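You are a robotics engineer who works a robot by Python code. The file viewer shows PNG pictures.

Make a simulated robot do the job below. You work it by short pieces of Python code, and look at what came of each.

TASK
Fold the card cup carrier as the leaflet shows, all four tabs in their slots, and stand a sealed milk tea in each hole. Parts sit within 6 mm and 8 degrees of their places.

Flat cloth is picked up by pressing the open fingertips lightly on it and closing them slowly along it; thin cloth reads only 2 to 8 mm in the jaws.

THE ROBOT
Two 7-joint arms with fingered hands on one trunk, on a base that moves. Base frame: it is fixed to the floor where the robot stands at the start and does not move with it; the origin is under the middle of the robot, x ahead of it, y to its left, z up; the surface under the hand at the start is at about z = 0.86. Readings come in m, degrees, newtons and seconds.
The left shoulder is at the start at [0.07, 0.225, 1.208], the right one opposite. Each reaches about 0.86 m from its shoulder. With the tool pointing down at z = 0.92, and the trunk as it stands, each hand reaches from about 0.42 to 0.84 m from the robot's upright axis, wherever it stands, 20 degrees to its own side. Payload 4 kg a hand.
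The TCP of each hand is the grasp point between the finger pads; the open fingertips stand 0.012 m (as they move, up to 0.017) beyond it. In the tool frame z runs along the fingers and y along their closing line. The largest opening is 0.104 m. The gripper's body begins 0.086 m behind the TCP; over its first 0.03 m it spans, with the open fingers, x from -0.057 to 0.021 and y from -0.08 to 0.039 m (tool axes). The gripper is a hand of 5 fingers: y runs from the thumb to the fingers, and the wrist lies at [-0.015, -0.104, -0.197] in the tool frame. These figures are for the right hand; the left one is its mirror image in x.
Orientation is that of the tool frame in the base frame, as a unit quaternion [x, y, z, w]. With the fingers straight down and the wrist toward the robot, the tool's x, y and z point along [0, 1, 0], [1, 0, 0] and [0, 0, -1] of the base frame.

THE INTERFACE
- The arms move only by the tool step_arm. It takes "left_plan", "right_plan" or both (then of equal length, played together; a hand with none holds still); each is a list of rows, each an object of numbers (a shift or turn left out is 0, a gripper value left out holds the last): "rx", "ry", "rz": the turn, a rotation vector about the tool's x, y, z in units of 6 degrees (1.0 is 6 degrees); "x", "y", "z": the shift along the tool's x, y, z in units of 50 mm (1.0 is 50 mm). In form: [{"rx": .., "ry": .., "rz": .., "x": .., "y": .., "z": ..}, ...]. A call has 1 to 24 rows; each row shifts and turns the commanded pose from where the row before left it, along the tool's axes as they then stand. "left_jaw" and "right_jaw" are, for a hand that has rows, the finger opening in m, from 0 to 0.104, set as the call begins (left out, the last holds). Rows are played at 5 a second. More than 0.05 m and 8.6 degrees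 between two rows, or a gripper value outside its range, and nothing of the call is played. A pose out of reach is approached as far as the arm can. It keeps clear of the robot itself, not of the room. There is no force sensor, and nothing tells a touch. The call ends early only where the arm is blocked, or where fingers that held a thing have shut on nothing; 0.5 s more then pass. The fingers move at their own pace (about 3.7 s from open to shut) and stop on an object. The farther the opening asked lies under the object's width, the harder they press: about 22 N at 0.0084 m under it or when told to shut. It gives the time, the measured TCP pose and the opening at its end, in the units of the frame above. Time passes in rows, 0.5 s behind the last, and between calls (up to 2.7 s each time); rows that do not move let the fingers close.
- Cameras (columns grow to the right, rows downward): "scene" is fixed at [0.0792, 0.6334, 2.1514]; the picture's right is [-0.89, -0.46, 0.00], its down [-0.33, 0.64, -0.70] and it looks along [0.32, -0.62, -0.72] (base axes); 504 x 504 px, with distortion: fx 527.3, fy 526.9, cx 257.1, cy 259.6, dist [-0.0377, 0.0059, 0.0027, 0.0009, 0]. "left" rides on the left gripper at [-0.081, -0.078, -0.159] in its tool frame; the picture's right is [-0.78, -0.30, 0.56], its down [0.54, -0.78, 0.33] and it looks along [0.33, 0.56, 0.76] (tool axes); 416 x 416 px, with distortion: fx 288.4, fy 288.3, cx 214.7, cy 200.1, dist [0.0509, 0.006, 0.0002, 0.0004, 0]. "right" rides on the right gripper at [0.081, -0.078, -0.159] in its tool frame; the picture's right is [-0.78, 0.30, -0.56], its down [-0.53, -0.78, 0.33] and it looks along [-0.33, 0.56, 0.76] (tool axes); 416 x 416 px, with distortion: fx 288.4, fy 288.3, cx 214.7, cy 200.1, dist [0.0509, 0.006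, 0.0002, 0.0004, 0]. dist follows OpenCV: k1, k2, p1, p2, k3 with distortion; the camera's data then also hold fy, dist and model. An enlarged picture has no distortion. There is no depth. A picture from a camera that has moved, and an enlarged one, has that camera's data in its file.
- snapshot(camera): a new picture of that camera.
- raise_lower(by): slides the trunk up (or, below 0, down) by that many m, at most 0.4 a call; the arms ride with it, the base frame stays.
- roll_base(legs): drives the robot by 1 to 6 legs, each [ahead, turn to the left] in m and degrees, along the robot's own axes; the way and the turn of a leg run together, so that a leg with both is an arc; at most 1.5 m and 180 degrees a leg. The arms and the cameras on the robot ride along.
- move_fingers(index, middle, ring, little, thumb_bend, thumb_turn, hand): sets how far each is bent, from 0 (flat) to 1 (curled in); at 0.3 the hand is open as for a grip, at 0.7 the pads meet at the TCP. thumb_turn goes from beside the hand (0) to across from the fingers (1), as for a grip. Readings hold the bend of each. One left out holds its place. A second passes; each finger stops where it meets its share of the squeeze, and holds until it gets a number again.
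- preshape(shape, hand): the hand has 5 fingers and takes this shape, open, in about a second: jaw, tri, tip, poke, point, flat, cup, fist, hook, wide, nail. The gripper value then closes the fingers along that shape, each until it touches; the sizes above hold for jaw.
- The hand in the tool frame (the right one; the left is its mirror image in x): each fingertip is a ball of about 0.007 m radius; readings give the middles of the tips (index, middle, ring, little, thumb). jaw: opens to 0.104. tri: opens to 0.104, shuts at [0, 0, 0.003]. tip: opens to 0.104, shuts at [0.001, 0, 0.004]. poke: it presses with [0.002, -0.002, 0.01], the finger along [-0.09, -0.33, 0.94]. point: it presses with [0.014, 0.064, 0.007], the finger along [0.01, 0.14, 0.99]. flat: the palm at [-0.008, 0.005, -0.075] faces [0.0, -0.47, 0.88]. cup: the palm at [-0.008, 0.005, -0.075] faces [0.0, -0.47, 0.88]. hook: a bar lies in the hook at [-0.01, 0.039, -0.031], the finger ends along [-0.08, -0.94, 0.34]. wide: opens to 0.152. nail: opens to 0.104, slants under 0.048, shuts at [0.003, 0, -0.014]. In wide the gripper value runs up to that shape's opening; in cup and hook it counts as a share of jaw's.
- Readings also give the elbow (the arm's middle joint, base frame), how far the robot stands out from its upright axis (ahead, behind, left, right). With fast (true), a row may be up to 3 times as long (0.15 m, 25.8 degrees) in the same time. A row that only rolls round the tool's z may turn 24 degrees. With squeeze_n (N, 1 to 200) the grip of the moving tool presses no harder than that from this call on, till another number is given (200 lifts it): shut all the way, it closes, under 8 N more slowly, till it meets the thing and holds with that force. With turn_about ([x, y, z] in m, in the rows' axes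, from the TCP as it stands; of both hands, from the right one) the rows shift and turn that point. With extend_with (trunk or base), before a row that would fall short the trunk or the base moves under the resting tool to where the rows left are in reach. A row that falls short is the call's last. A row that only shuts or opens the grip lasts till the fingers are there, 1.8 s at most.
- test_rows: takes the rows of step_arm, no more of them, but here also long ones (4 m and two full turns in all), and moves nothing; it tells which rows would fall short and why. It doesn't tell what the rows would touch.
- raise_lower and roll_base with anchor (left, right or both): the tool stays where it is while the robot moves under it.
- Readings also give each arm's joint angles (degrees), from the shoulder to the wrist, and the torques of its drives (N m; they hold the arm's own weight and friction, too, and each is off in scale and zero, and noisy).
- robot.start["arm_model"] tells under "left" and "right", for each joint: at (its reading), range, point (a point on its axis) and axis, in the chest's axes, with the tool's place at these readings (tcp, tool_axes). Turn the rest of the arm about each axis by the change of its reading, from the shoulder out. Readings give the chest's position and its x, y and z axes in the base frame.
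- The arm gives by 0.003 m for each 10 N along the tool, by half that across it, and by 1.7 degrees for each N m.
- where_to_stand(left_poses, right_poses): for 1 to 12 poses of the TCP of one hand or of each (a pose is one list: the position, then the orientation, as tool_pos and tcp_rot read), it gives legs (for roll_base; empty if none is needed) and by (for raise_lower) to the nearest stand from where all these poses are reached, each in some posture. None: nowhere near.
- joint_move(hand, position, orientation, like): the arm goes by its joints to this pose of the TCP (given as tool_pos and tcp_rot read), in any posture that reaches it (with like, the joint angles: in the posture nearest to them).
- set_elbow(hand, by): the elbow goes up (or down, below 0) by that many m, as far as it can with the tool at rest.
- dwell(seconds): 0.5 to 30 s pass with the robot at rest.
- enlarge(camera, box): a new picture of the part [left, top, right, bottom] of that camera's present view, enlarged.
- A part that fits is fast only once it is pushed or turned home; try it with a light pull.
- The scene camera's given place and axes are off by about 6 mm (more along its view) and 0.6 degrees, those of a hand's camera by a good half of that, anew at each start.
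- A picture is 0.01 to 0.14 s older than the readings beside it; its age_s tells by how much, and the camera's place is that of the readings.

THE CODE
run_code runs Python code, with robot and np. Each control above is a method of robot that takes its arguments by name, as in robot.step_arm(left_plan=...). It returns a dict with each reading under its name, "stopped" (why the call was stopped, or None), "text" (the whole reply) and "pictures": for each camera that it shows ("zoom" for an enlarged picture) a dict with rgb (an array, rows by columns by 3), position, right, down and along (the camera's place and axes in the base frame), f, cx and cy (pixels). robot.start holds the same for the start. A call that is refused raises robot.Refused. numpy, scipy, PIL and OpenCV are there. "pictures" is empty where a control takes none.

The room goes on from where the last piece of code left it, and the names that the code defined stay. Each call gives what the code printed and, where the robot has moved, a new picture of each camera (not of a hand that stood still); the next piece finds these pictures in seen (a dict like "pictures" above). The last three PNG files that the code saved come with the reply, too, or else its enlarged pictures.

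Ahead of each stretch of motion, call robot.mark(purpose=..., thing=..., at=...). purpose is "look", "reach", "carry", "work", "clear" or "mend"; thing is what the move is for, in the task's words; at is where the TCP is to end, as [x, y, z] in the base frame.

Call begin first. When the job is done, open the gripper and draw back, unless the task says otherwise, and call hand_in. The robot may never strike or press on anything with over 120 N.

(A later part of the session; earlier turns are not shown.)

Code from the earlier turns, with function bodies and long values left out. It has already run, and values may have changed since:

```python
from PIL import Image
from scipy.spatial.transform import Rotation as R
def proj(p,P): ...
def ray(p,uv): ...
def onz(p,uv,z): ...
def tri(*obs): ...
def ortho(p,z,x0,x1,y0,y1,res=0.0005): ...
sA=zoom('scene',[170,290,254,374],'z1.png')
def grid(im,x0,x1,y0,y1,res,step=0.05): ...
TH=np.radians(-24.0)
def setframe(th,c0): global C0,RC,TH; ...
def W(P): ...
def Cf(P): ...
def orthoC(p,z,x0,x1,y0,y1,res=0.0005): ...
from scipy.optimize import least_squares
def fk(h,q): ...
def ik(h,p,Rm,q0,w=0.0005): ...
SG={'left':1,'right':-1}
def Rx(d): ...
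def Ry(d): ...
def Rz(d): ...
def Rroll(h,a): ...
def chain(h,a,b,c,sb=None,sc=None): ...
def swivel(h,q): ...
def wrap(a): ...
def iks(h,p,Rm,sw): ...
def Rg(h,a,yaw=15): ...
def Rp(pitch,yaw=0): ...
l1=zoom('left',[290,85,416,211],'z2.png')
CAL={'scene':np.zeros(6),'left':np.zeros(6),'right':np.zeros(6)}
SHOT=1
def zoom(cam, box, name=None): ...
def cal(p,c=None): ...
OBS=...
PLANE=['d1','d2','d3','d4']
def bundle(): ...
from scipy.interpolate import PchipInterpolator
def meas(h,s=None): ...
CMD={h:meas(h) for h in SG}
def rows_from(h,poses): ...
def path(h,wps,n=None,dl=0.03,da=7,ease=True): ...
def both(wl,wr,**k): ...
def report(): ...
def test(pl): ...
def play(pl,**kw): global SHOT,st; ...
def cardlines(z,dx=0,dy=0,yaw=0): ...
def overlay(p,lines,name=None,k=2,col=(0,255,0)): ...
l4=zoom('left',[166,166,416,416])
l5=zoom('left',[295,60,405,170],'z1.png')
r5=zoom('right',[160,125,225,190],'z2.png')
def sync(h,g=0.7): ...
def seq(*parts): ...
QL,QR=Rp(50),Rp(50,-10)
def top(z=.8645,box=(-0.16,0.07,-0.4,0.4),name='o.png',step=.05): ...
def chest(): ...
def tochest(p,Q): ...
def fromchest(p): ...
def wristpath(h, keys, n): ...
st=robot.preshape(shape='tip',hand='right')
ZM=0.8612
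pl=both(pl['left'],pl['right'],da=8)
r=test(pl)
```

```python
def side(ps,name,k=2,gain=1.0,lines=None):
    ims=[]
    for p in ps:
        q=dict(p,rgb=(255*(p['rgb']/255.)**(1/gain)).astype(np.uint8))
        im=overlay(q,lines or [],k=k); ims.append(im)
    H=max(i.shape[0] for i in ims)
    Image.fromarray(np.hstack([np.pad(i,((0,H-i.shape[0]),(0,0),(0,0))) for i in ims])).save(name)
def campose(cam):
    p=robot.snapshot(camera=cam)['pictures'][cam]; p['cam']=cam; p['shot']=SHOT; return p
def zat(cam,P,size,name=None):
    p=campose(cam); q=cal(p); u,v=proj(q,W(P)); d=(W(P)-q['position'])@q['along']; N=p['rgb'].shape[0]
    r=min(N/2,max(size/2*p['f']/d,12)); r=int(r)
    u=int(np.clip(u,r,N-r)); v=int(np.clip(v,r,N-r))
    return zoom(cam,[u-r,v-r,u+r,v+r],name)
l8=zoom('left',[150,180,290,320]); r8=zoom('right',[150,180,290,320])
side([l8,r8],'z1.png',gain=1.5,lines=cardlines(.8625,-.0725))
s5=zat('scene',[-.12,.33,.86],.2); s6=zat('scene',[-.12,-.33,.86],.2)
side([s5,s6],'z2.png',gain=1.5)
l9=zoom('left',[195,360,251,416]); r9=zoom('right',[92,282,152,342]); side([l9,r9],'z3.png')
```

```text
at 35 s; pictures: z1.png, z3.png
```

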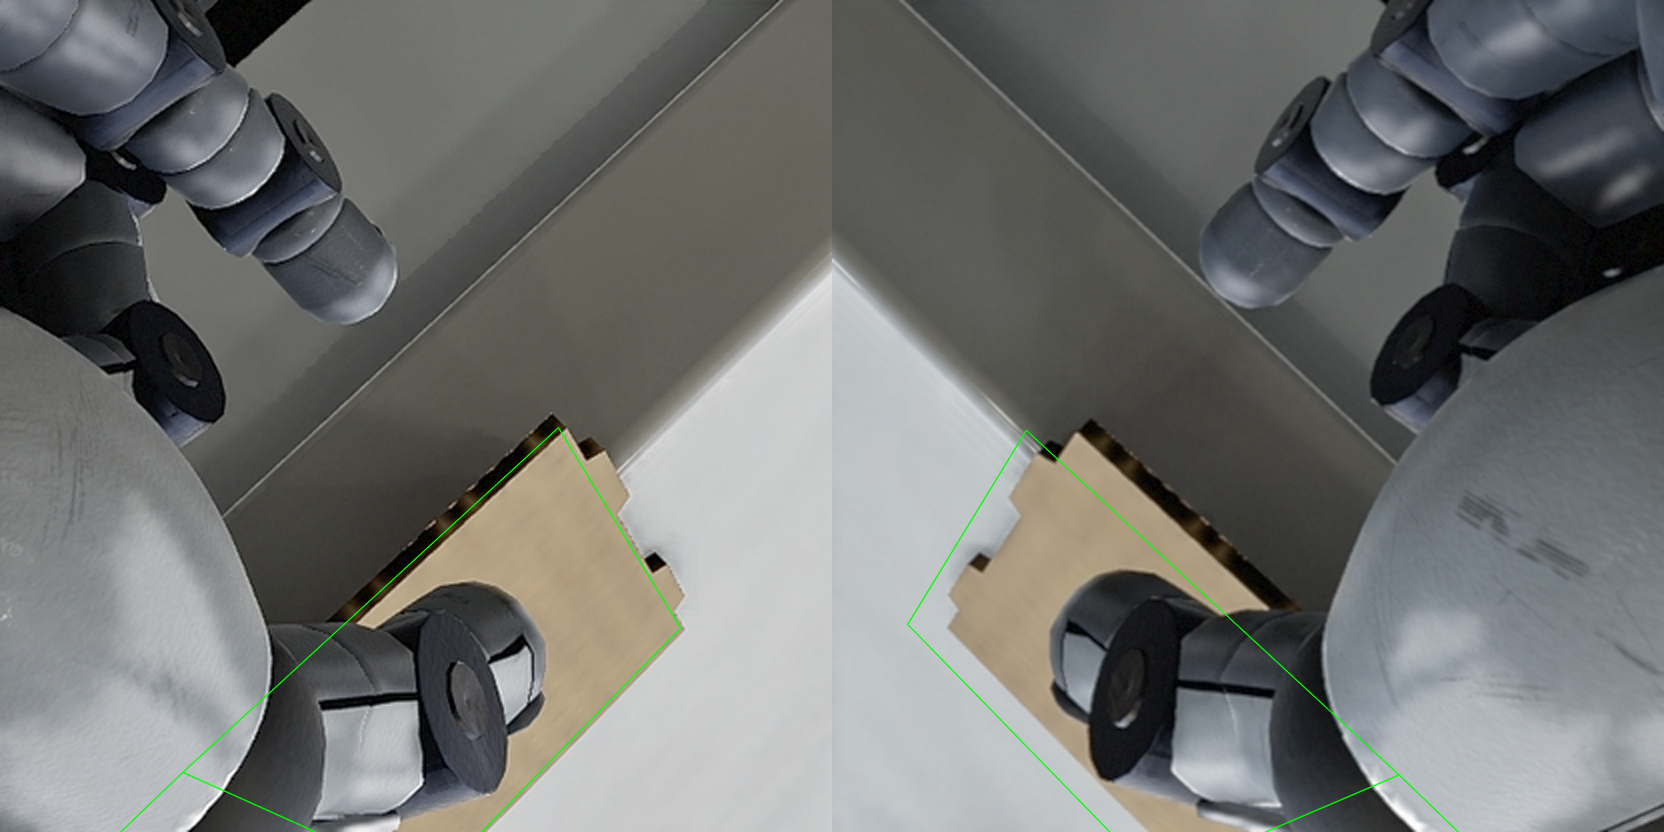

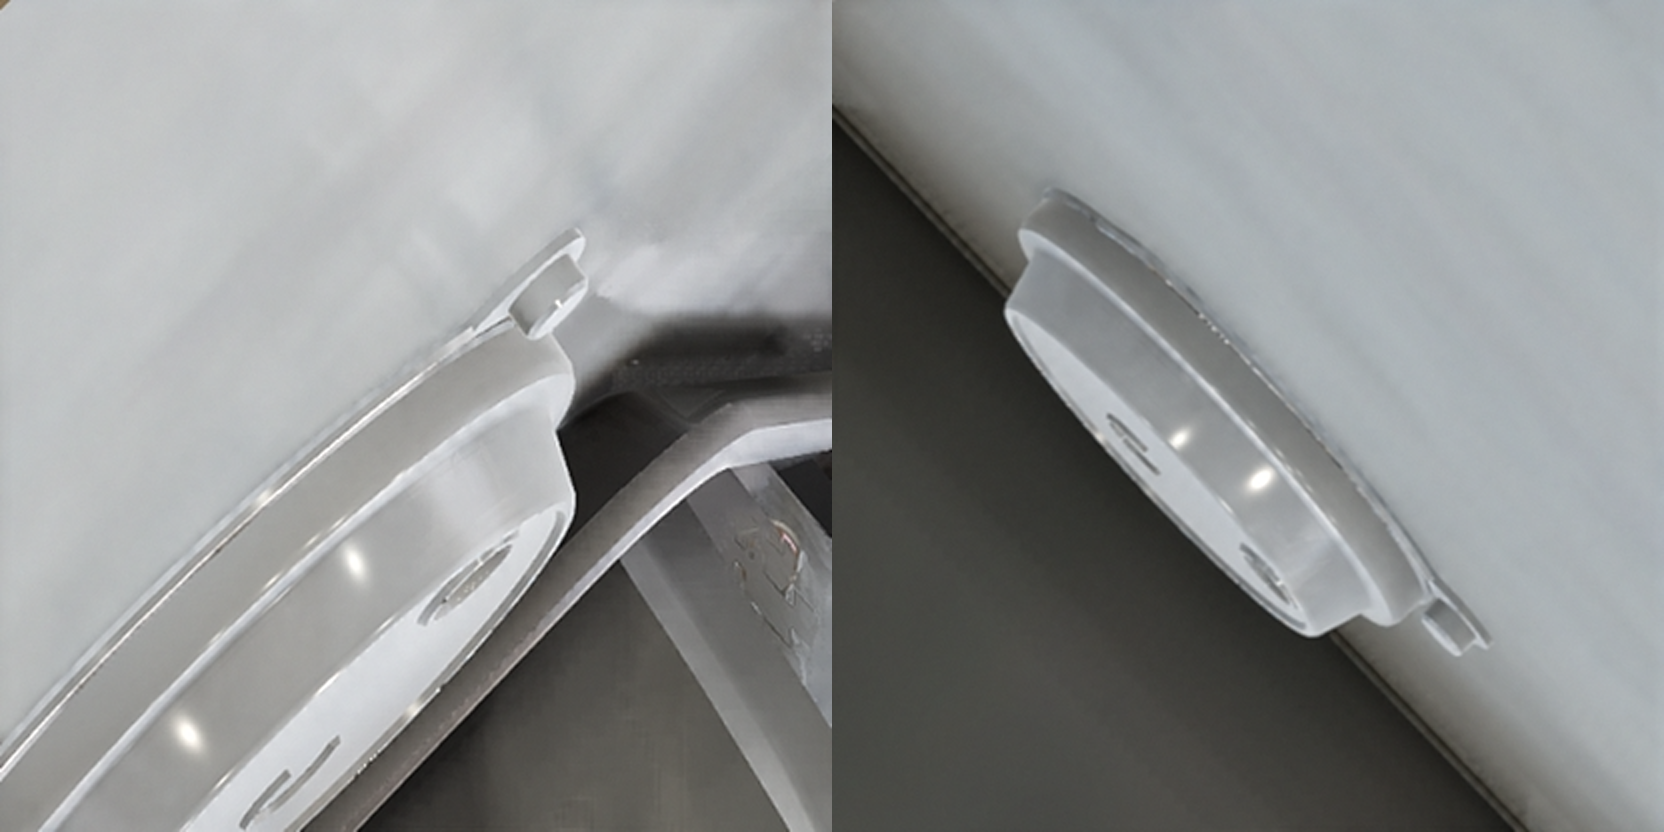

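```python
side([s5,s6],'a1.png',gain=1.3)
print(s5['rgb'].shape)
```

```text
(504, 504, 3)
at 35 s; pictures: none, as the robot has not moved
```

View /workdir/runs/start0/a1.png

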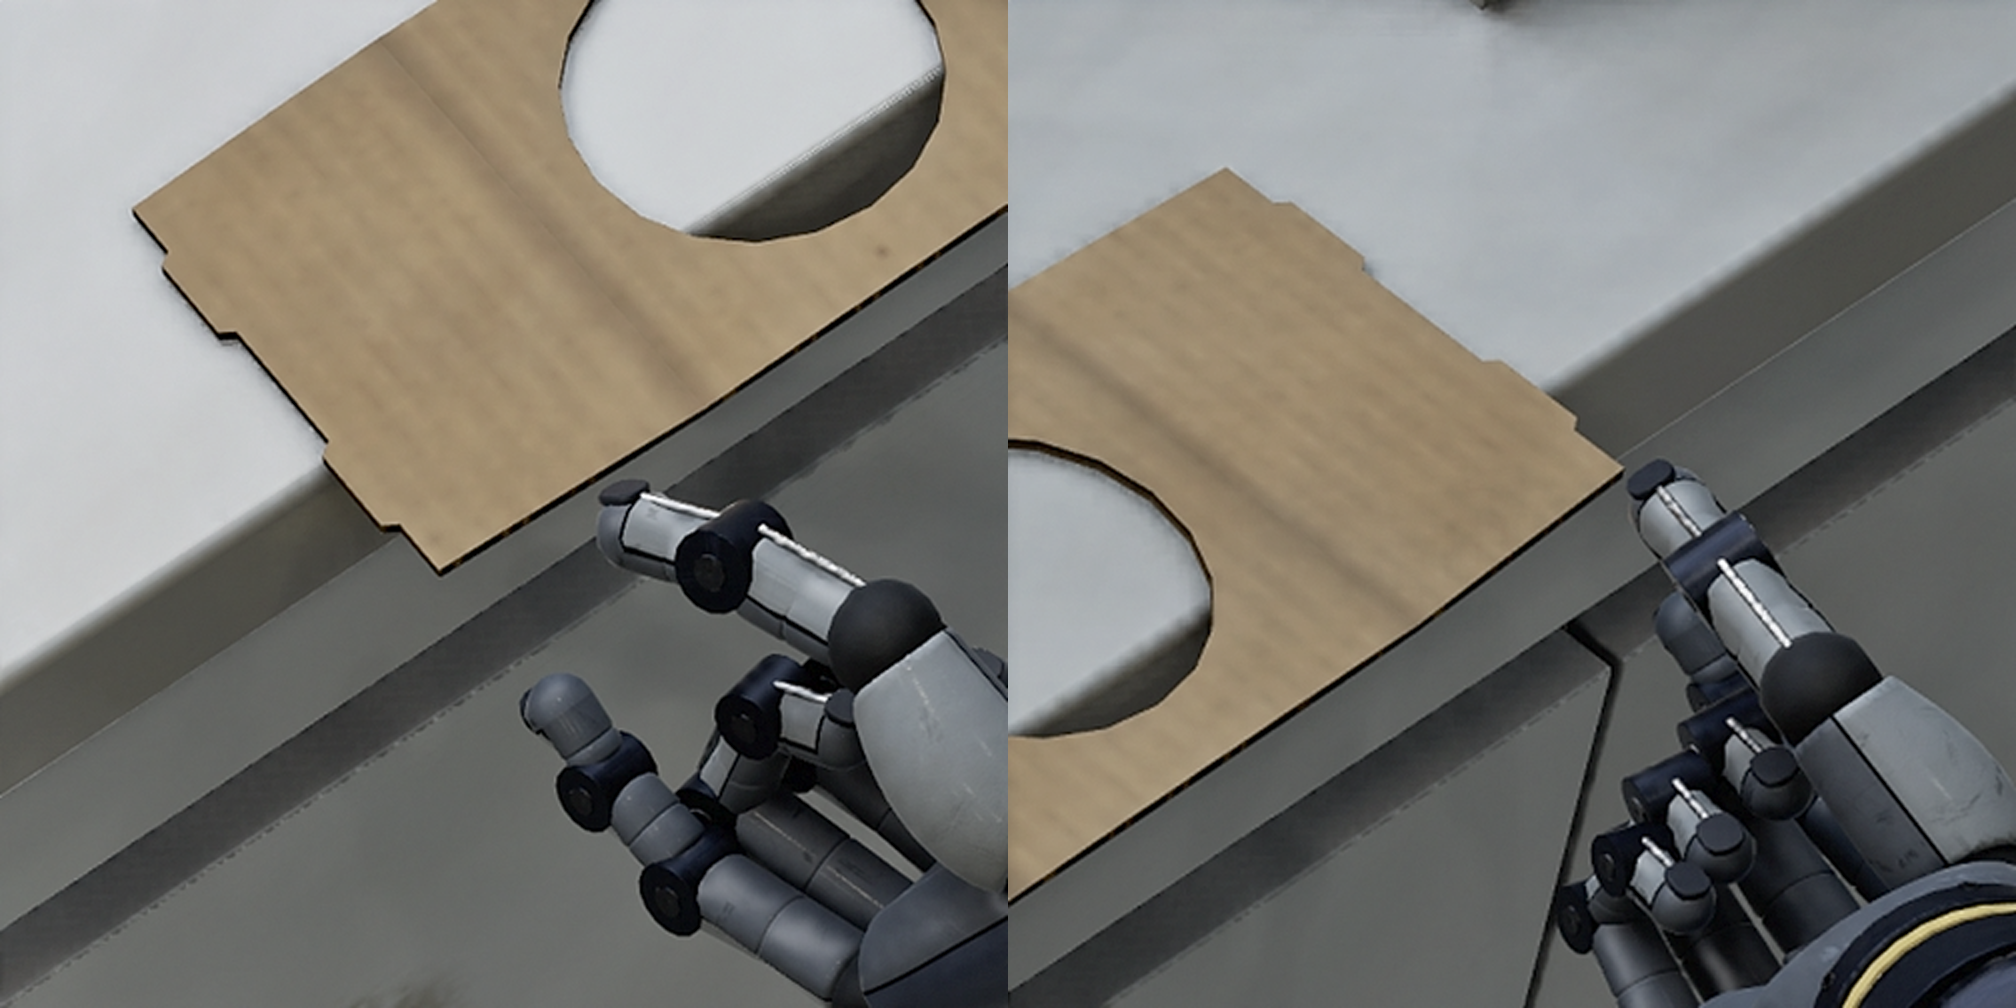

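```python
def px(u,v,off=0,k=2): return ((u-off+.5)/k-.5,(v+.5)/k-.5)
OBS.update({
'LF2':[(s5,px(132,208)),(l8,px(684,629))],
'LN2':[(s5,px(440,570)),(l8,px(566,428))],
'RF2':[(s6,px(1227,167,1008)),(r8,px(947,628,832))],
'RN2':[(s6,px(1623,467,1008)),(r8,px(1075,433,832))],
'Li':[(s5,px(561,708)),(l8,px(343,268))],
'Ri':[(s6,px(1686,622,1008)),(r8,px(1254,254,832))],
})
OBS['d1']=[(sA,(273,175)),(l1,(320,73)),(l4,px(724,62))]
OBS['d2']+=[(l4,px(818,538))]
OBS['lid1']+=[(l5,(123,203)),(l9,px(468,580))]
OBS['lid1t']+=[(l5,(71,290)),(l9,px(558,310))]
OBS['lid2']+=[(r5,(180,151)),(r9,px(1268,574,832))]
PRI={}
for h,n in (('left','Li'),('right','Ri')):
    p,Q=meas(h); PRI[n]=(W(p+Q@np.array(st[h+'_fingertips'][0])),0.0012)
def bundle():
    names=list(OBS); mod=['LF','LN','RF','RN','sLF','sRF','sLN','sRN']; mod2=['LF2','LN2','RF2','RN2']; free=[n for n in names if n not in mod+mod2]
    shots=sorted({(p['cam'],p['shot']) for n in names for p,_ in OBS[n] if p['cam']!='scene'})
    X0=np.array([tri(*OBS[n])[0] for n in free])
    x0=np.r_[np.zeros(18),[0,0,.862,0,.053,.348,.041,.009,-.07,0,0],X0.ravel(),np.zeros(6*len(shots))]
    def un(x):
        c=dict(zip(('scene','left','right'),x[:18].reshape(3,6))); cx,cy,z,th,we,Le,sx,sy,cx2,cy2,th2=x[18:29]
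        loc=[(we,Le),(-we,Le),(we,-Le),(-we,-Le),(sx,sy),(sx,-sy),(-sx,sy),(-sx,-sy)]
        P={n:W(Rz(np.degrees(th))@np.array([a,b,0])+[cx,cy,z]) for n,(a,b) in zip(mod,loc)}
        P.update({n:W(Rz(np.degrees(th2))@np.array([a,b,0])+[cx2,cy2,z]) for n,(a,b) in zip(mod2,loc)})
        P.update(zip(free,x[29:29+3*len(free)].reshape(-1,3)))
        return c,P,dict(zip(shots,x[29+3*len(free):].reshape(-1,6)))
    def f(x,v=False):
        c,P,sh=un(x); r=[]
        for n in names:
            for p,uv in OBS[n]:
                cc=c[p['cam']]+(sh[(p['cam'],p['shot'])] if p['cam']!='scene' else 0)
                e=proj(cal(p,cc),P[n])-uv; r+=list(e/max(1.0,p['f']/2500))
                if v and np.abs(e).max()>2: print(n,p['cam'],e.round(1))
        for n in PLANE: r.append((P[n][2]-x[20])/0.0003)
        for n,(X,sg) in PRI.items(): r+=list((P[n]-X)/sg)
        r+=list(c['scene']/np.array([.004,.004,.008,.007,.007,.007]))
        for h in SG: r+=list(c[h]/np.array([.002,.002,.004,.004,.004,.004]))
        for s_ in sh.values(): r+=list(s_/np.array([.0007]*3+[.0015]*3))
        r.append((x[20]-.862)/.001)
        return np.array(r)
    s=least_squares(f,x0,x_scale=0.001); f(s.x,True)
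    sd=np.sqrt(np.diag(np.linalg.inv(s.jac.T@s.jac)))
    c,P,sh=un(s.x); CAL.update(c)
    print('cost',s.cost,len(s.fun)-len(x0)); print(c); print('card',s.x[18:29],sd[18:29]); print(sh)
    return P
PT=bundle()
for n,v in PT.items(): print(n,Cf(v))
print('edge',[Cf(onz(cal(p),uv,.859)).round(4) for p,uv in [(s5,px(320,484)),(s5,px(800,178)),(s6,px(1570,392,1008)),(s6,px(1150,655,1008)),(l8,px(700,380)),(r8,px(930,330,832))]])
```

```text
d1 scene [-2.3  0.3]
d1 left [-3.7 -0.1]
d1 left [4.4 1.4]
d2 left [ 2.3 -0.1]
cost 46.9115703147736 91
{'scene': array([-0.0008,  0.0002, -0.0008,  0.0002,  0.0026, -0.0107]), 'left': array([ 0.0018,  0.0004, -0.0018,  0.0046,  0.0027,  0.0017]), 'right': array([-0.0004, -0.0001,  0.0008, -0.005 , -0.0054,  0.0028])}
card [-0.0036  0.0024  0.8635 -0.0059  0.0529  0.3483  0.0412  0.0085 -0.0755  0.002  -0.0052] [0.0008 0.0004 0.0005 0.0013 0.0002 0.0004 0.0002 0.0001 0.0008 0.0004 0.0015]
{('left', 1): array([ 0.0003, -0.0001, -0.0002,  0.0001,  0.0007, -0.0005]), ('left', 2): array([ 0.0005,  0.0006,  0.0001, -0.0002,  0.0003,  0.0005]), ('left', 10): array([-0.0006, -0.0004,  0.    ,  0.0008, -0.0006,  0.0003]), ('right', 0): array([ 0.0001, -0.0002, -0.    , -0.0007,  0.0008,  0.0007]), ('right', 1): array([-0.0001,  0.0004,  0.0001, -0.0007, -0.0006, -0.0009]), ('right', 2): array([-0.0001, -0.0001, -0.    ,  0.0002, -0.0003, -0.    ]), ('right', 10): array([ 0.    , -0.0001, -0.0001,  0.0005, -0.0007,  0.0006])}
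LF [0.0514 0.3504 0.8635]
LN [-0.0544  0.351   0.8635]
RF [ 0.0473 -0.3462  0.8635]
RN [-0.0585 -0.3456  0.8635]
sLF [0.0377 0.0106 0.8635]
sRF [ 0.0376 -0.0063  0.8635]
sLN [-0.0447  0.0111  0.8635]
sRN [-0.0448 -0.0059  0.8635]
LF2 [-0.0209  0.35    0.8635]
LN2 [-0.1266  0.3505  0.8635]
RF2 [-0.0245 -0.3466  0.8635]
RN2 [-0.1302 -0.3461  0.8635]
d1 [0.0417 0.2079 0.8642]
d2 [-0.0514  0.2392  0.8631]
d3 [0.0163 0.0778 0.8635]
d4 [-0.0533 -0.0548  0.8635]
cupL [0.1721 0.5487 0.9945]
cupR [ 0.1617 -0.2576  0.9938]
lid1 [0.2382 0.1899 0.8761]
lid1t [0.2309 0.2168 0.8644]
lid2 [ 0.4091 -0.3859  0.8765]
leafc [ 0.1258 -0.4271  1.1247]
foot [ 0.1676 -0.4276  0.8619]
Li [-0.1539  0.3427  0.8398]
Ri [-0.1539 -0.3441  0.8402]
edge [array([-0.0941,  0.3563,  0.859 ]), array([-0.0969,  0.2397,  0.859 ]), array([-0.1077, -0.357 ,  0.859 ]), array([-0.1041, -0.2416,  0.859 ]), array([-0.0904,  0.3733,  0.859 ]), array([-0.1101, -0.3721,  0.859 ])]
at 35 s; pictures: none, as the robot has not moved
```

```python
def reframe(dx,dy,dyaw):
    Wd={h:(W(CMD[h][0]),RC@CMD[h][1]) for h in SG}
    setframe(TH+dyaw,W([dx,dy,0]))
    for h in SG: CMD[h]=(Cf(Wd[h][0]),RC.T@Wd[h][1])
reframe(-0.0755,0.002,-0.0052)
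print('crease',[Cf(onz(cal(s5),px(*uv),.8635)) for uv in [(383,42),(712,402),(162,267),(220,335),(323,459),(383,526)]])
ZM=0.8617
for h in SG: sync(h,.8)
robot.mark(purpose='reach',thing='end panels of the card cup carrier',at=list(W([-0.0465,-0.333,ZM])))
play(both([([-.046,.333,ZM+.0005],Rg('left',22,18))],[([-.0465,-.333,ZM+.0005],Rg('right',22,18))],dl=.009))
def hold(hs,n=1): return {h:[CMD[h]]*n for h in hs}
play(hold(SG),left_jaw=0.0,right_jaw=0.0,squeeze_n=12); report()
l8=zoom('left',[150,180,290,320]); r8=zoom('right',[150,180,290,320])
side([l8,r8],'b1.png',gain=1.5,lines=cardlines(.8632))
```

```text
crease [array([0.0546, 0.286 , 0.8635]), array([-0.056 ,  0.2846,  0.8635]), array([0.0378, 0.3517, 0.8635]), array([0.0174, 0.3516, 0.8635]), array([-0.0187,  0.3518,  0.8635]), array([-0.0383,  0.3513,  0.8635])]
left pos [-0.0463  0.3319  0.8624] err mm [-0.3 -1.1  0.2] rot err [-0.2  0.  -0. ] gap 0.002 
   q [10.1, 11.6, -26.4, 97.3, 140.6, 69.4, 41.0] tq [7.41, 1.88, 2.42, 5.84, -1.46, -0.01, 0.05] 
   bend [0.71, 0.97, 0.99, 1.0, 0.67, 1.0] tips [-0.0017, 0.0029, 0.0036] [-0.0003, -0.011, 0.0019]
right pos [-0.0458 -0.3314  0.8616] err mm [ 0.7  1.6 -0.6] rot err [0.1 0.1 0.4] gap 0.0011 
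   q [5.1, 12.7, 1.5, 96.2, 157.3, 48.6, 16.4] tq [10.87, 4.58, 2.35, 5.75, -0.63, -0.45, -0.04] 
   bend [0.7, 0.97, 0.98, 1.0, 0.68, 1.0] tips [0.0063, 0.0035, 0.0039] [0.0018, -0.0096, 0.0026]
t 39.6 stopped None chest [-0.6512  0.0877  1.2073]
at 40 s; pictures: scene, right, left, b1.png
```

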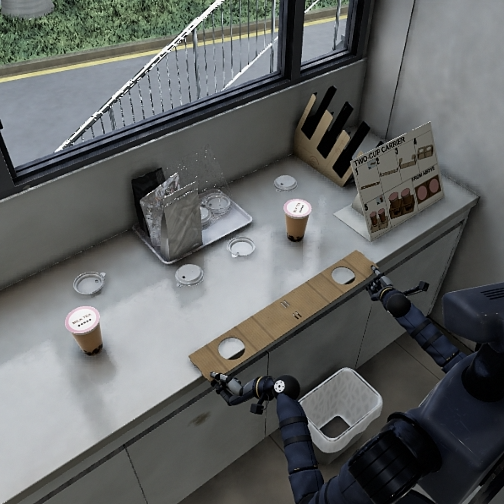

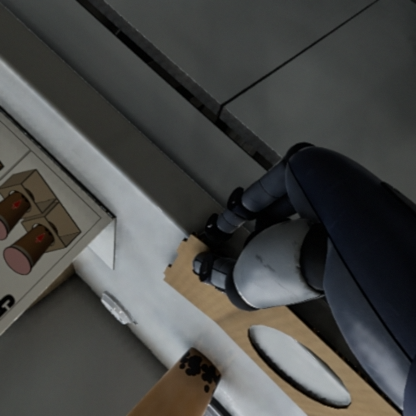

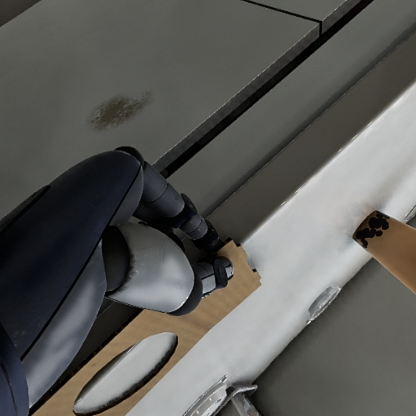

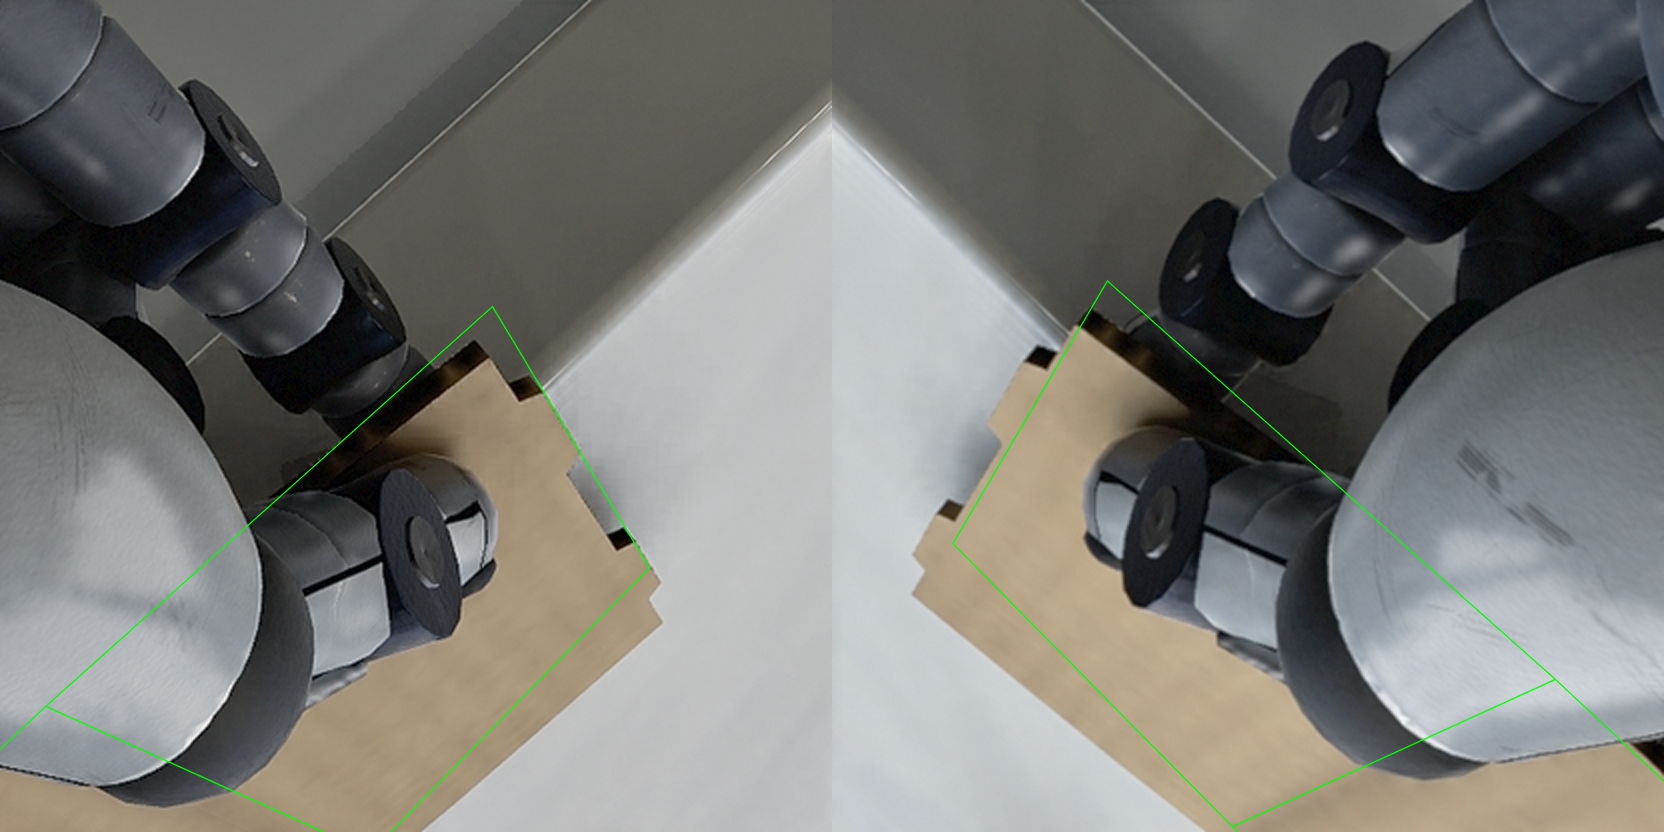

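```python
LB,LA,LT,LC=0.1137,0.0630,0.1087,0.063
HW=0.0562
def panels(angL,angR,pose=(0,0,0),dz=0,tilt=(0,0)):
    Rb=Rz(pose[2])@Rx(tilt[0])@Ry(tilt[1]); ob=np.array([pose[0],pose[1],ZM+dz]); F={}
    for s,ang in ((1,angL),(-1,angR)):
        o=np.zeros(2); a=0
        for n,L,da in zip('0ABC',(LB,LA,LT,LC),(0,)+tuple(ang)):
            a+=np.radians(da); d=np.array([np.cos(a),np.sin(a)])
            F[(s,n)]=(ob+Rb@[0,s*o[0],o[1]],Rb@np.array([[1,0,0],[0,s*d[0],d[1]],[0,-s*d[1],d[0]]]).T); o=o+L*d
    return F
def pp(F,k,loc): return F[k][0]+np.asarray(loc,float)@F[k][1].T
def model(F,faces=(.0015,-.0015)):
    L=[]; t=np.linspace(0,2*np.pi,33)
    for s in (1,-1):
      for f in faces:
        def add(n,l): L.append(pp(F,(s,n),np.c_[np.array(l),np.full(len(l),f)]))
        if f>0:
            add('0',[(HW,0),(HW,LB),(-HW,LB),(-HW,0)])
            for u in (1,-1): add('0',[(u*.015,.004),(u*.041,.004),(u*.041,.0085),(u*.015,.0085),(u*.015,.004)])
        add('A',[(HW,0),(HW,LA),(-HW,LA),(-HW,0)]); add('B',[(HW,0),(HW,LT),(-HW,LT),(-HW,0)])
        add('B',np.c_[.0393*np.cos(t),LT/2+.0393*np.sin(t)])
        e=[(HW,0),(.053,LC),(.040,LC),(.038,LC+.0033),(.018,LC+.0033),(.016,LC)]
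        add('C',e+[(-a,b) for a,b in e[::-1]])
    return L
PP={h:np.array([-SG[h]*.0025,-.0035,.003]) for h in SG}
def pinchpt(h): return CMD[h][0]+CMD[h][1]@PP[h]
def at(h,P,Q): return (np.array(P)-Q@PP[h],Q)
G={}
for h in SG:
    P=pinchpt(h); d=np.array([abs(P[1])-(LB+LA+LT),P[2]-ZM]); G[h]=(P[0],np.linalg.norm(d),np.degrees(np.arctan2(d[1],d[0]))); print(h,G[h])
def cpose(h,th):
    x,r,t0=G[h]; y,z=chain(h,0,0,th,sc=r)
    return at(h,[x,y,ZM+z+np.interp(th,[t0,25],[0,.002])],Rg(h,th+np.interp(th,[t0,45],[22-t0,0]),18))
robot.mark(purpose='work',thing='end panels of the card cup carrier',at=list(W(cpose('right',112)[0])))
pl=both(*[[cpose(h,t) for t in np.linspace(10,60,11)] for h in SG],dl=.005,da=5)
play(pl); report()
def look(F,name='b1.png',k=2):
    ps=[zat('scene',[0,s*.22,.89],.3) for s in (1,-1)]
    side(ps,name,k=k,gain=1.2,lines=model(F,(.0015,))); return ps
V=look(panels((0,1,59),(0,1,59)))
```

```text
left (np.float64(-0.043919372937051906), np.float64(0.04960386511179736), np.float64(5.765542345529223))
right (np.float64(-0.04441937293705191), np.float64(0.04960386511179736), np.float64(5.765542345529223))
left pos [-0.046   0.3123  0.9026] err mm [0.  0.8 0.6] rot err [ 0.1 -0.1  0.1] gap 0.0012 
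   q [15.2, 13.3, -39.5, 87.8, 115.1, 79.1, 31.8] tq [7.59, -0.44, 0.83, 5.64, -1.3, -0.42, -0.06] 
   bend [0.7, 1.0, 1.0, 1.0, 0.68, 1.0] tips [-0.0044, 0.0043, 0.0038] [-0.0011, -0.0089, 0.0016]
right pos [-0.0486 -0.3114  0.9026] err mm [-2.1  0.2  0.6] rot err [0.3 0.  0.1] gap 0.0004 
   q [4.5, 12.9, -6.9, 90.9, 114.0, 47.1, 24.2] tq [10.62, 2.57, 0.17, 5.61, -0.71, -0.89, -0.24] 
   bend [0.69, 1.0, 1.0, 1.0, 0.69, 1.0] tips [0.0004, 0.0055, 0.0041] [0.0031, -0.0072, 0.0023]
t 42.5 stopped None chest [-0.6512  0.0875  1.2078]
at 42 s; pictures: scene, right, left
```

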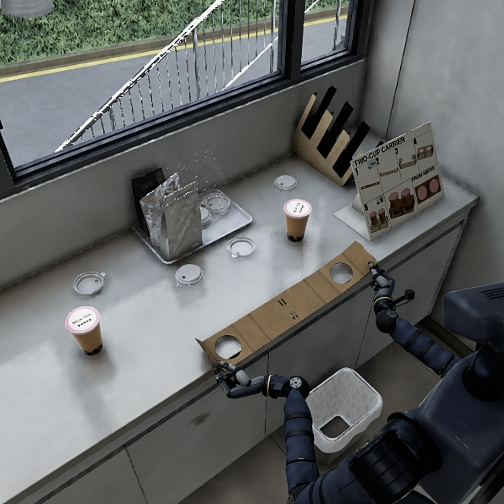

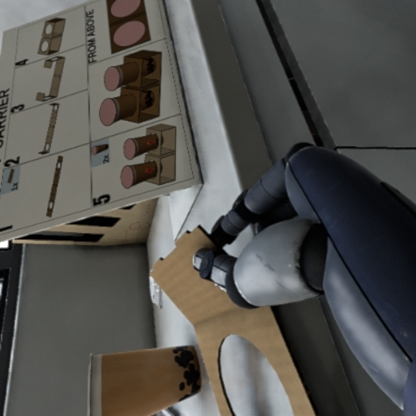

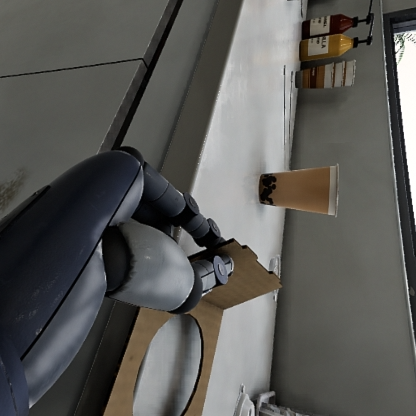

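View /workdir/runs/start0/b1.png

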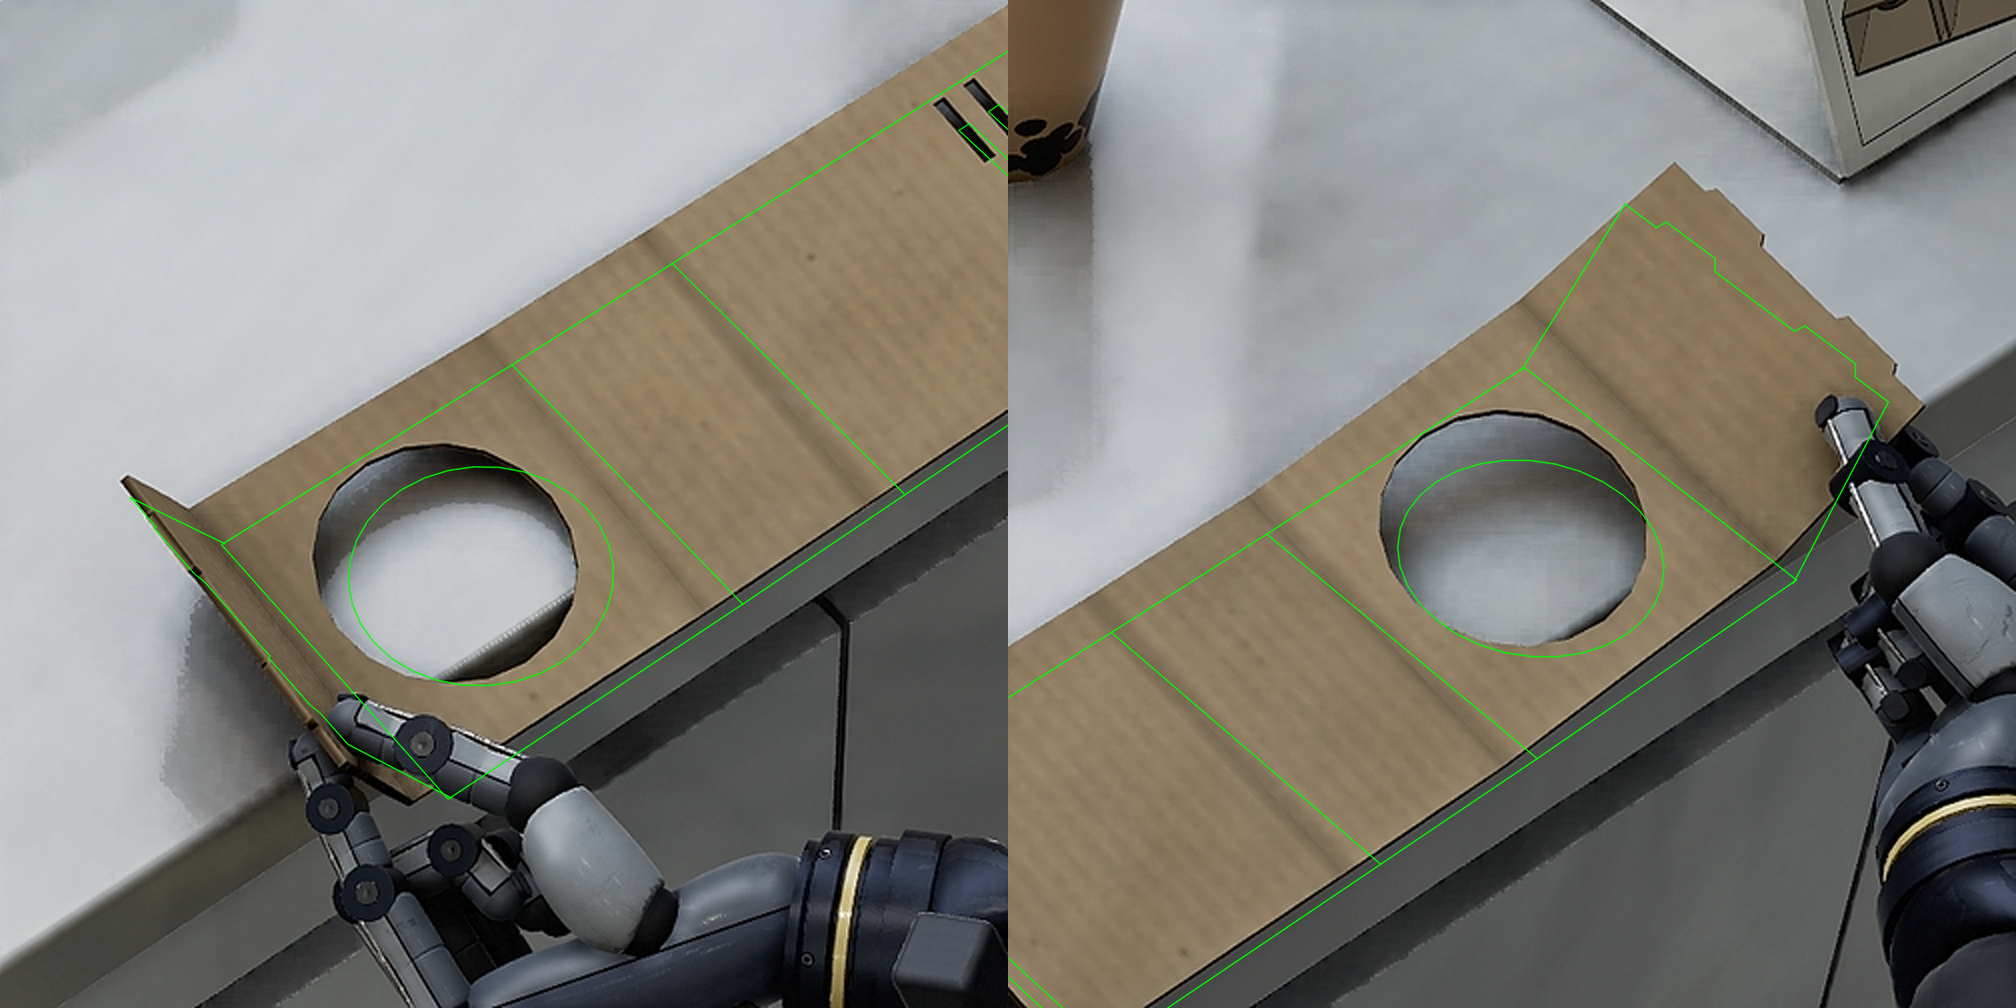

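```python
l8=zoom('left',[80,186,310,416]); r8=zoom('right',[120,186,350,416])
side([l8,r8],'b2.png',gain=1.5,lines=model(panels((0,1,59),(0,1,59)),(.0015,)))
```

```text
at 42 s; pictures: b2.png
```

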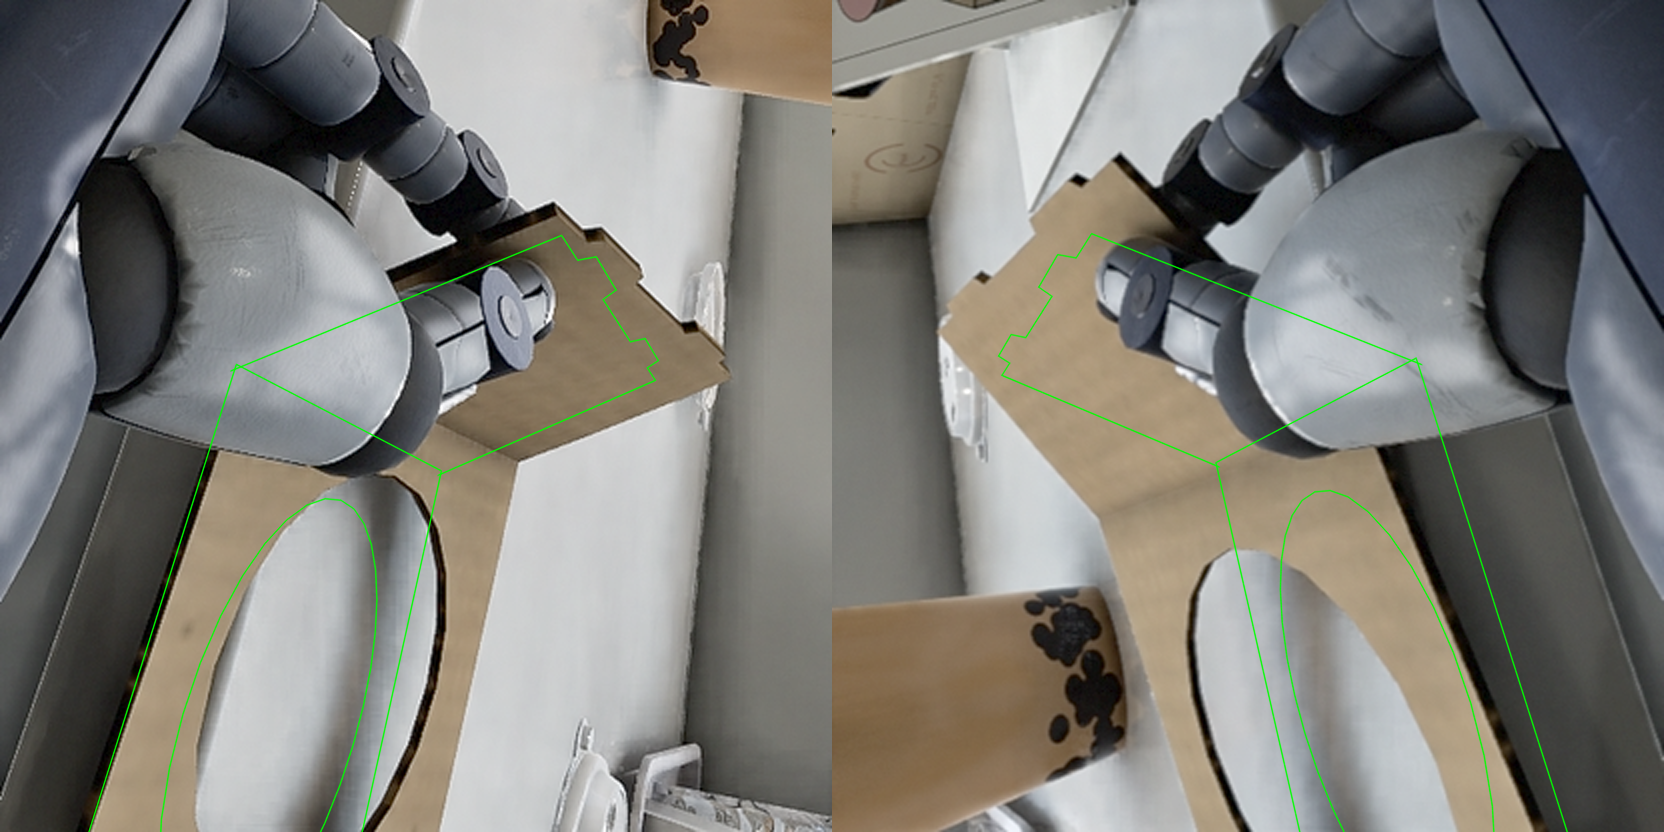

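```python
NAMES=['aL','bL','cL','aR','bR','cR','x','y','yaw','dz','tx','ty']
def mkF(d): return panels([d['aL'],d['bL'],d['cL']],[d['aR'],d['bR'],d['cR']],(d['x'],d['y'],d['yaw']),d['dz'],(d['tx'],d['ty']))
def feat(F,n):
    # n: side L/R, panel 0/A/B/C (outer end of it), F/N far or near, i/o/m face
    if not isinstance(n,str): return pp(F,n[0],n[1])
    s=1 if n[0]=='L' else -1; L={'0':LB,'A':LA,'B':LT,'C':LC}[n[1]]; w=.0529 if n[1]=='C' else HW
    f={'i':.0015,'o':-.0015,'m':0}[n[3]]; P=pp(F,(s,n[1]),[w if n[2]=='F' else -w,L,0])
    nr=F[(s,n[1])][1][:,2]
    if n[1]!='C':
        n2=F[(s,{'0':'A','A':'B','B':'C'}[n[1]])][1][:,2]; nr=(nr+n2)/(1+nr@n2)
    return P+f*nr
def fit(obs,d0,free):
    sc=np.array([.001 if n in('x','y','dz') else 1 for n in free])
    def f(x):
        d=dict(d0); d.update(zip(free,x*sc)); F=mkF(d)
        return np.r_[np.concatenate([proj(cal(p),W(feat(F,n)))-uv for p,n,uv in obs]),0.02*(x-x0)]
    x0=np.array([d0[n] for n in free])/sc
    s=least_squares(f,x0); d=dict(d0); d.update(zip(free,s.x*sc))
    print({k:round(float(v),4 if k in('x','y','dz') else 1) for k,v in d.items()}); print('res',s.fun[:2*len(obs)].round(1))
    return d
D=dict.fromkeys(NAMES,0.0); D.update(cL=70,cR=40)
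a,b=V
D=fit([(a,'LCFi',px(128,475)),(a,'LBFi',px(191,508)),(a,'LAFi',px(484,341)),(a,'L0Fi',px(645,235)),(a,'LBNi',px(414,802)),(a,'LANi',px(708,608)),(a,'L0Ni',px(873,500)),
 (b,'RCFi',px(1675,162,1008)),(b,'RCNi',px(1923,405,1008)),(b,'RBFi',px(1521,299,1008)),(b,'RBNi',px(1772,557,1008)),(b,'RAFi',px(1256,492,1008)),(b,'RANi',px(1510,760,1008)),
 (l8,'LCFi',px(731,378)),(l8,'LCNi',px(561,214)),(l8,'LBFi',px(518,461)),(r8,'RCFi',px(940,334,832)),(r8,'RCNi',px(1112,161,832)),(r8,'RBFi',px(1100,520,832))],D,NAMES)
F=mkF(D)
for h in SG:
    o,M=F[(SG[h],'C')]; print(h,(pinchpt(h)-o)@M)
```

```text
{'aL': 0.4, 'bL': 4.1, 'cL': 61.9, 'aR': -1.5, 'bR': 7.4, 'cR': 29.0, 'x': 0.0049, 'y': 0.0073, 'yaw': -0.4, 'dz': 0.0087, 'tx': -1.4, 'ty': -10.5}
res [ 1.2 -0.6  0.5  0.2 -1.  -2.5 -0.2 -1.   1.6 -1.2  0.   2.1 -0.8  0.8  0.3  0.6  0.9 -0.7 -1.6  2.   2.8  2.  -3.5 -1.  -1.4 -0.7  0.2 -0.9 -0.4 -0.2 -0.7
 -0.  -0.1 -1.5 -1.5 -0.3  0.6  0.5]
left [-0.0423  0.0463  0.0023]
right [-0.041   0.0433  0.0029]
at 42 s; pictures: none, as the robot has not moved
```

```python
PP={h:np.array([-SG[h]*.002,-.0015,.003]) for h in SG}
Y0=0.007
def cpose(h,th,pitch,roll=None,r=.046,lift=.0015):
    y,z=chain(h,0,0,th,sc=r)
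    return at(h,[G[h][0]+.002,y+Y0,ZM+z+lift],Ry(pitch)@Rg(h,th if roll is None else roll,18))
print([pinchpt(h) for h in SG])
wl=[cpose('left',t,p,ro) for t,p,ro in [(65,1.5,61),(65,3,62),(66,4.5,64),(68,6,67),(72,7,71),(77,7,76),(82,7,81),(87,7,86),(90,7,90)]]
wr=[cpose('right',t,p,ro) for t,p,ro in [(68,6,70),(72,7,75),(77,7,80),(82,7,85),(87,7,90),(90,7,93)]]
wr=path('right',wr[:1],n=4,ease=False)+wr[1:]
play({'left':wl,'right':wr}); report()
def look(F,name='b1.png',cy=.22,size=.3,cz=.89):
    ps=[zat('scene',[0,s*cy,cz],size) for s in (1,-1)]
    side(ps,name,k=1.6,gain=1.2,lines=model(F,(.0015,))); return ps
D.update(aL=0,bL=1,cL=89,aR=0,bR=1,cR=89,x=0,y=Y0,yaw=0,dz=0,tx=0,ty=0)
V=look(mkF(D))
l8=zoom('left',[80,186,310,416]); r8=zoom('right',[120,186,350,416])
side([l8,r8],'b2.png',gain=1.5,lines=model(mkF(D),(.0015,)))
```

```text
[array([-0.0438,  0.3117,  0.9052]), array([-0.0443, -0.3117,  0.9052])]
left pos [-0.0462  0.2944  0.9056] err mm [-1.8  0.5 -1.1] rot err [-0.1  0.1  0.2] gap 0.0007 
   q [17.6, 17.2, -47.4, 83.0, 104.8, 81.6, 14.6] tq [7.94, 0.82, 1.94, 5.61, -1.46, -0.09, -0.04] 
   bend [0.7, 1.0, 1.0, 1.0, 0.67, 1.0] tips [-0.0031, 0.0025, 0.0037] [-0.0005, -0.0101, 0.0023]
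right pos [-0.0467 -0.2798  0.9067] err mm [-1.8  0.2 -0. ] rot err [-0.   0.   0.1] gap 0.0004 
   q [4.9, 18.3, -15.8, 84.7, 90.9, 51.2, 19.8] tq [10.9, 3.35, 1.83, 5.19, -0.76, 0.06, -0.21] 
   bend [0.7, 1.0, 1.0, 1.0, 0.68, 1.0] tips [0.0019, 0.0039, 0.004] [0.0013, -0.0096, 0.0021]
t 45.4 stopped None chest [-0.6512  0.0878  1.2078]
at 46 s; pictures: scene, right, left, b1.png, b2.png
```

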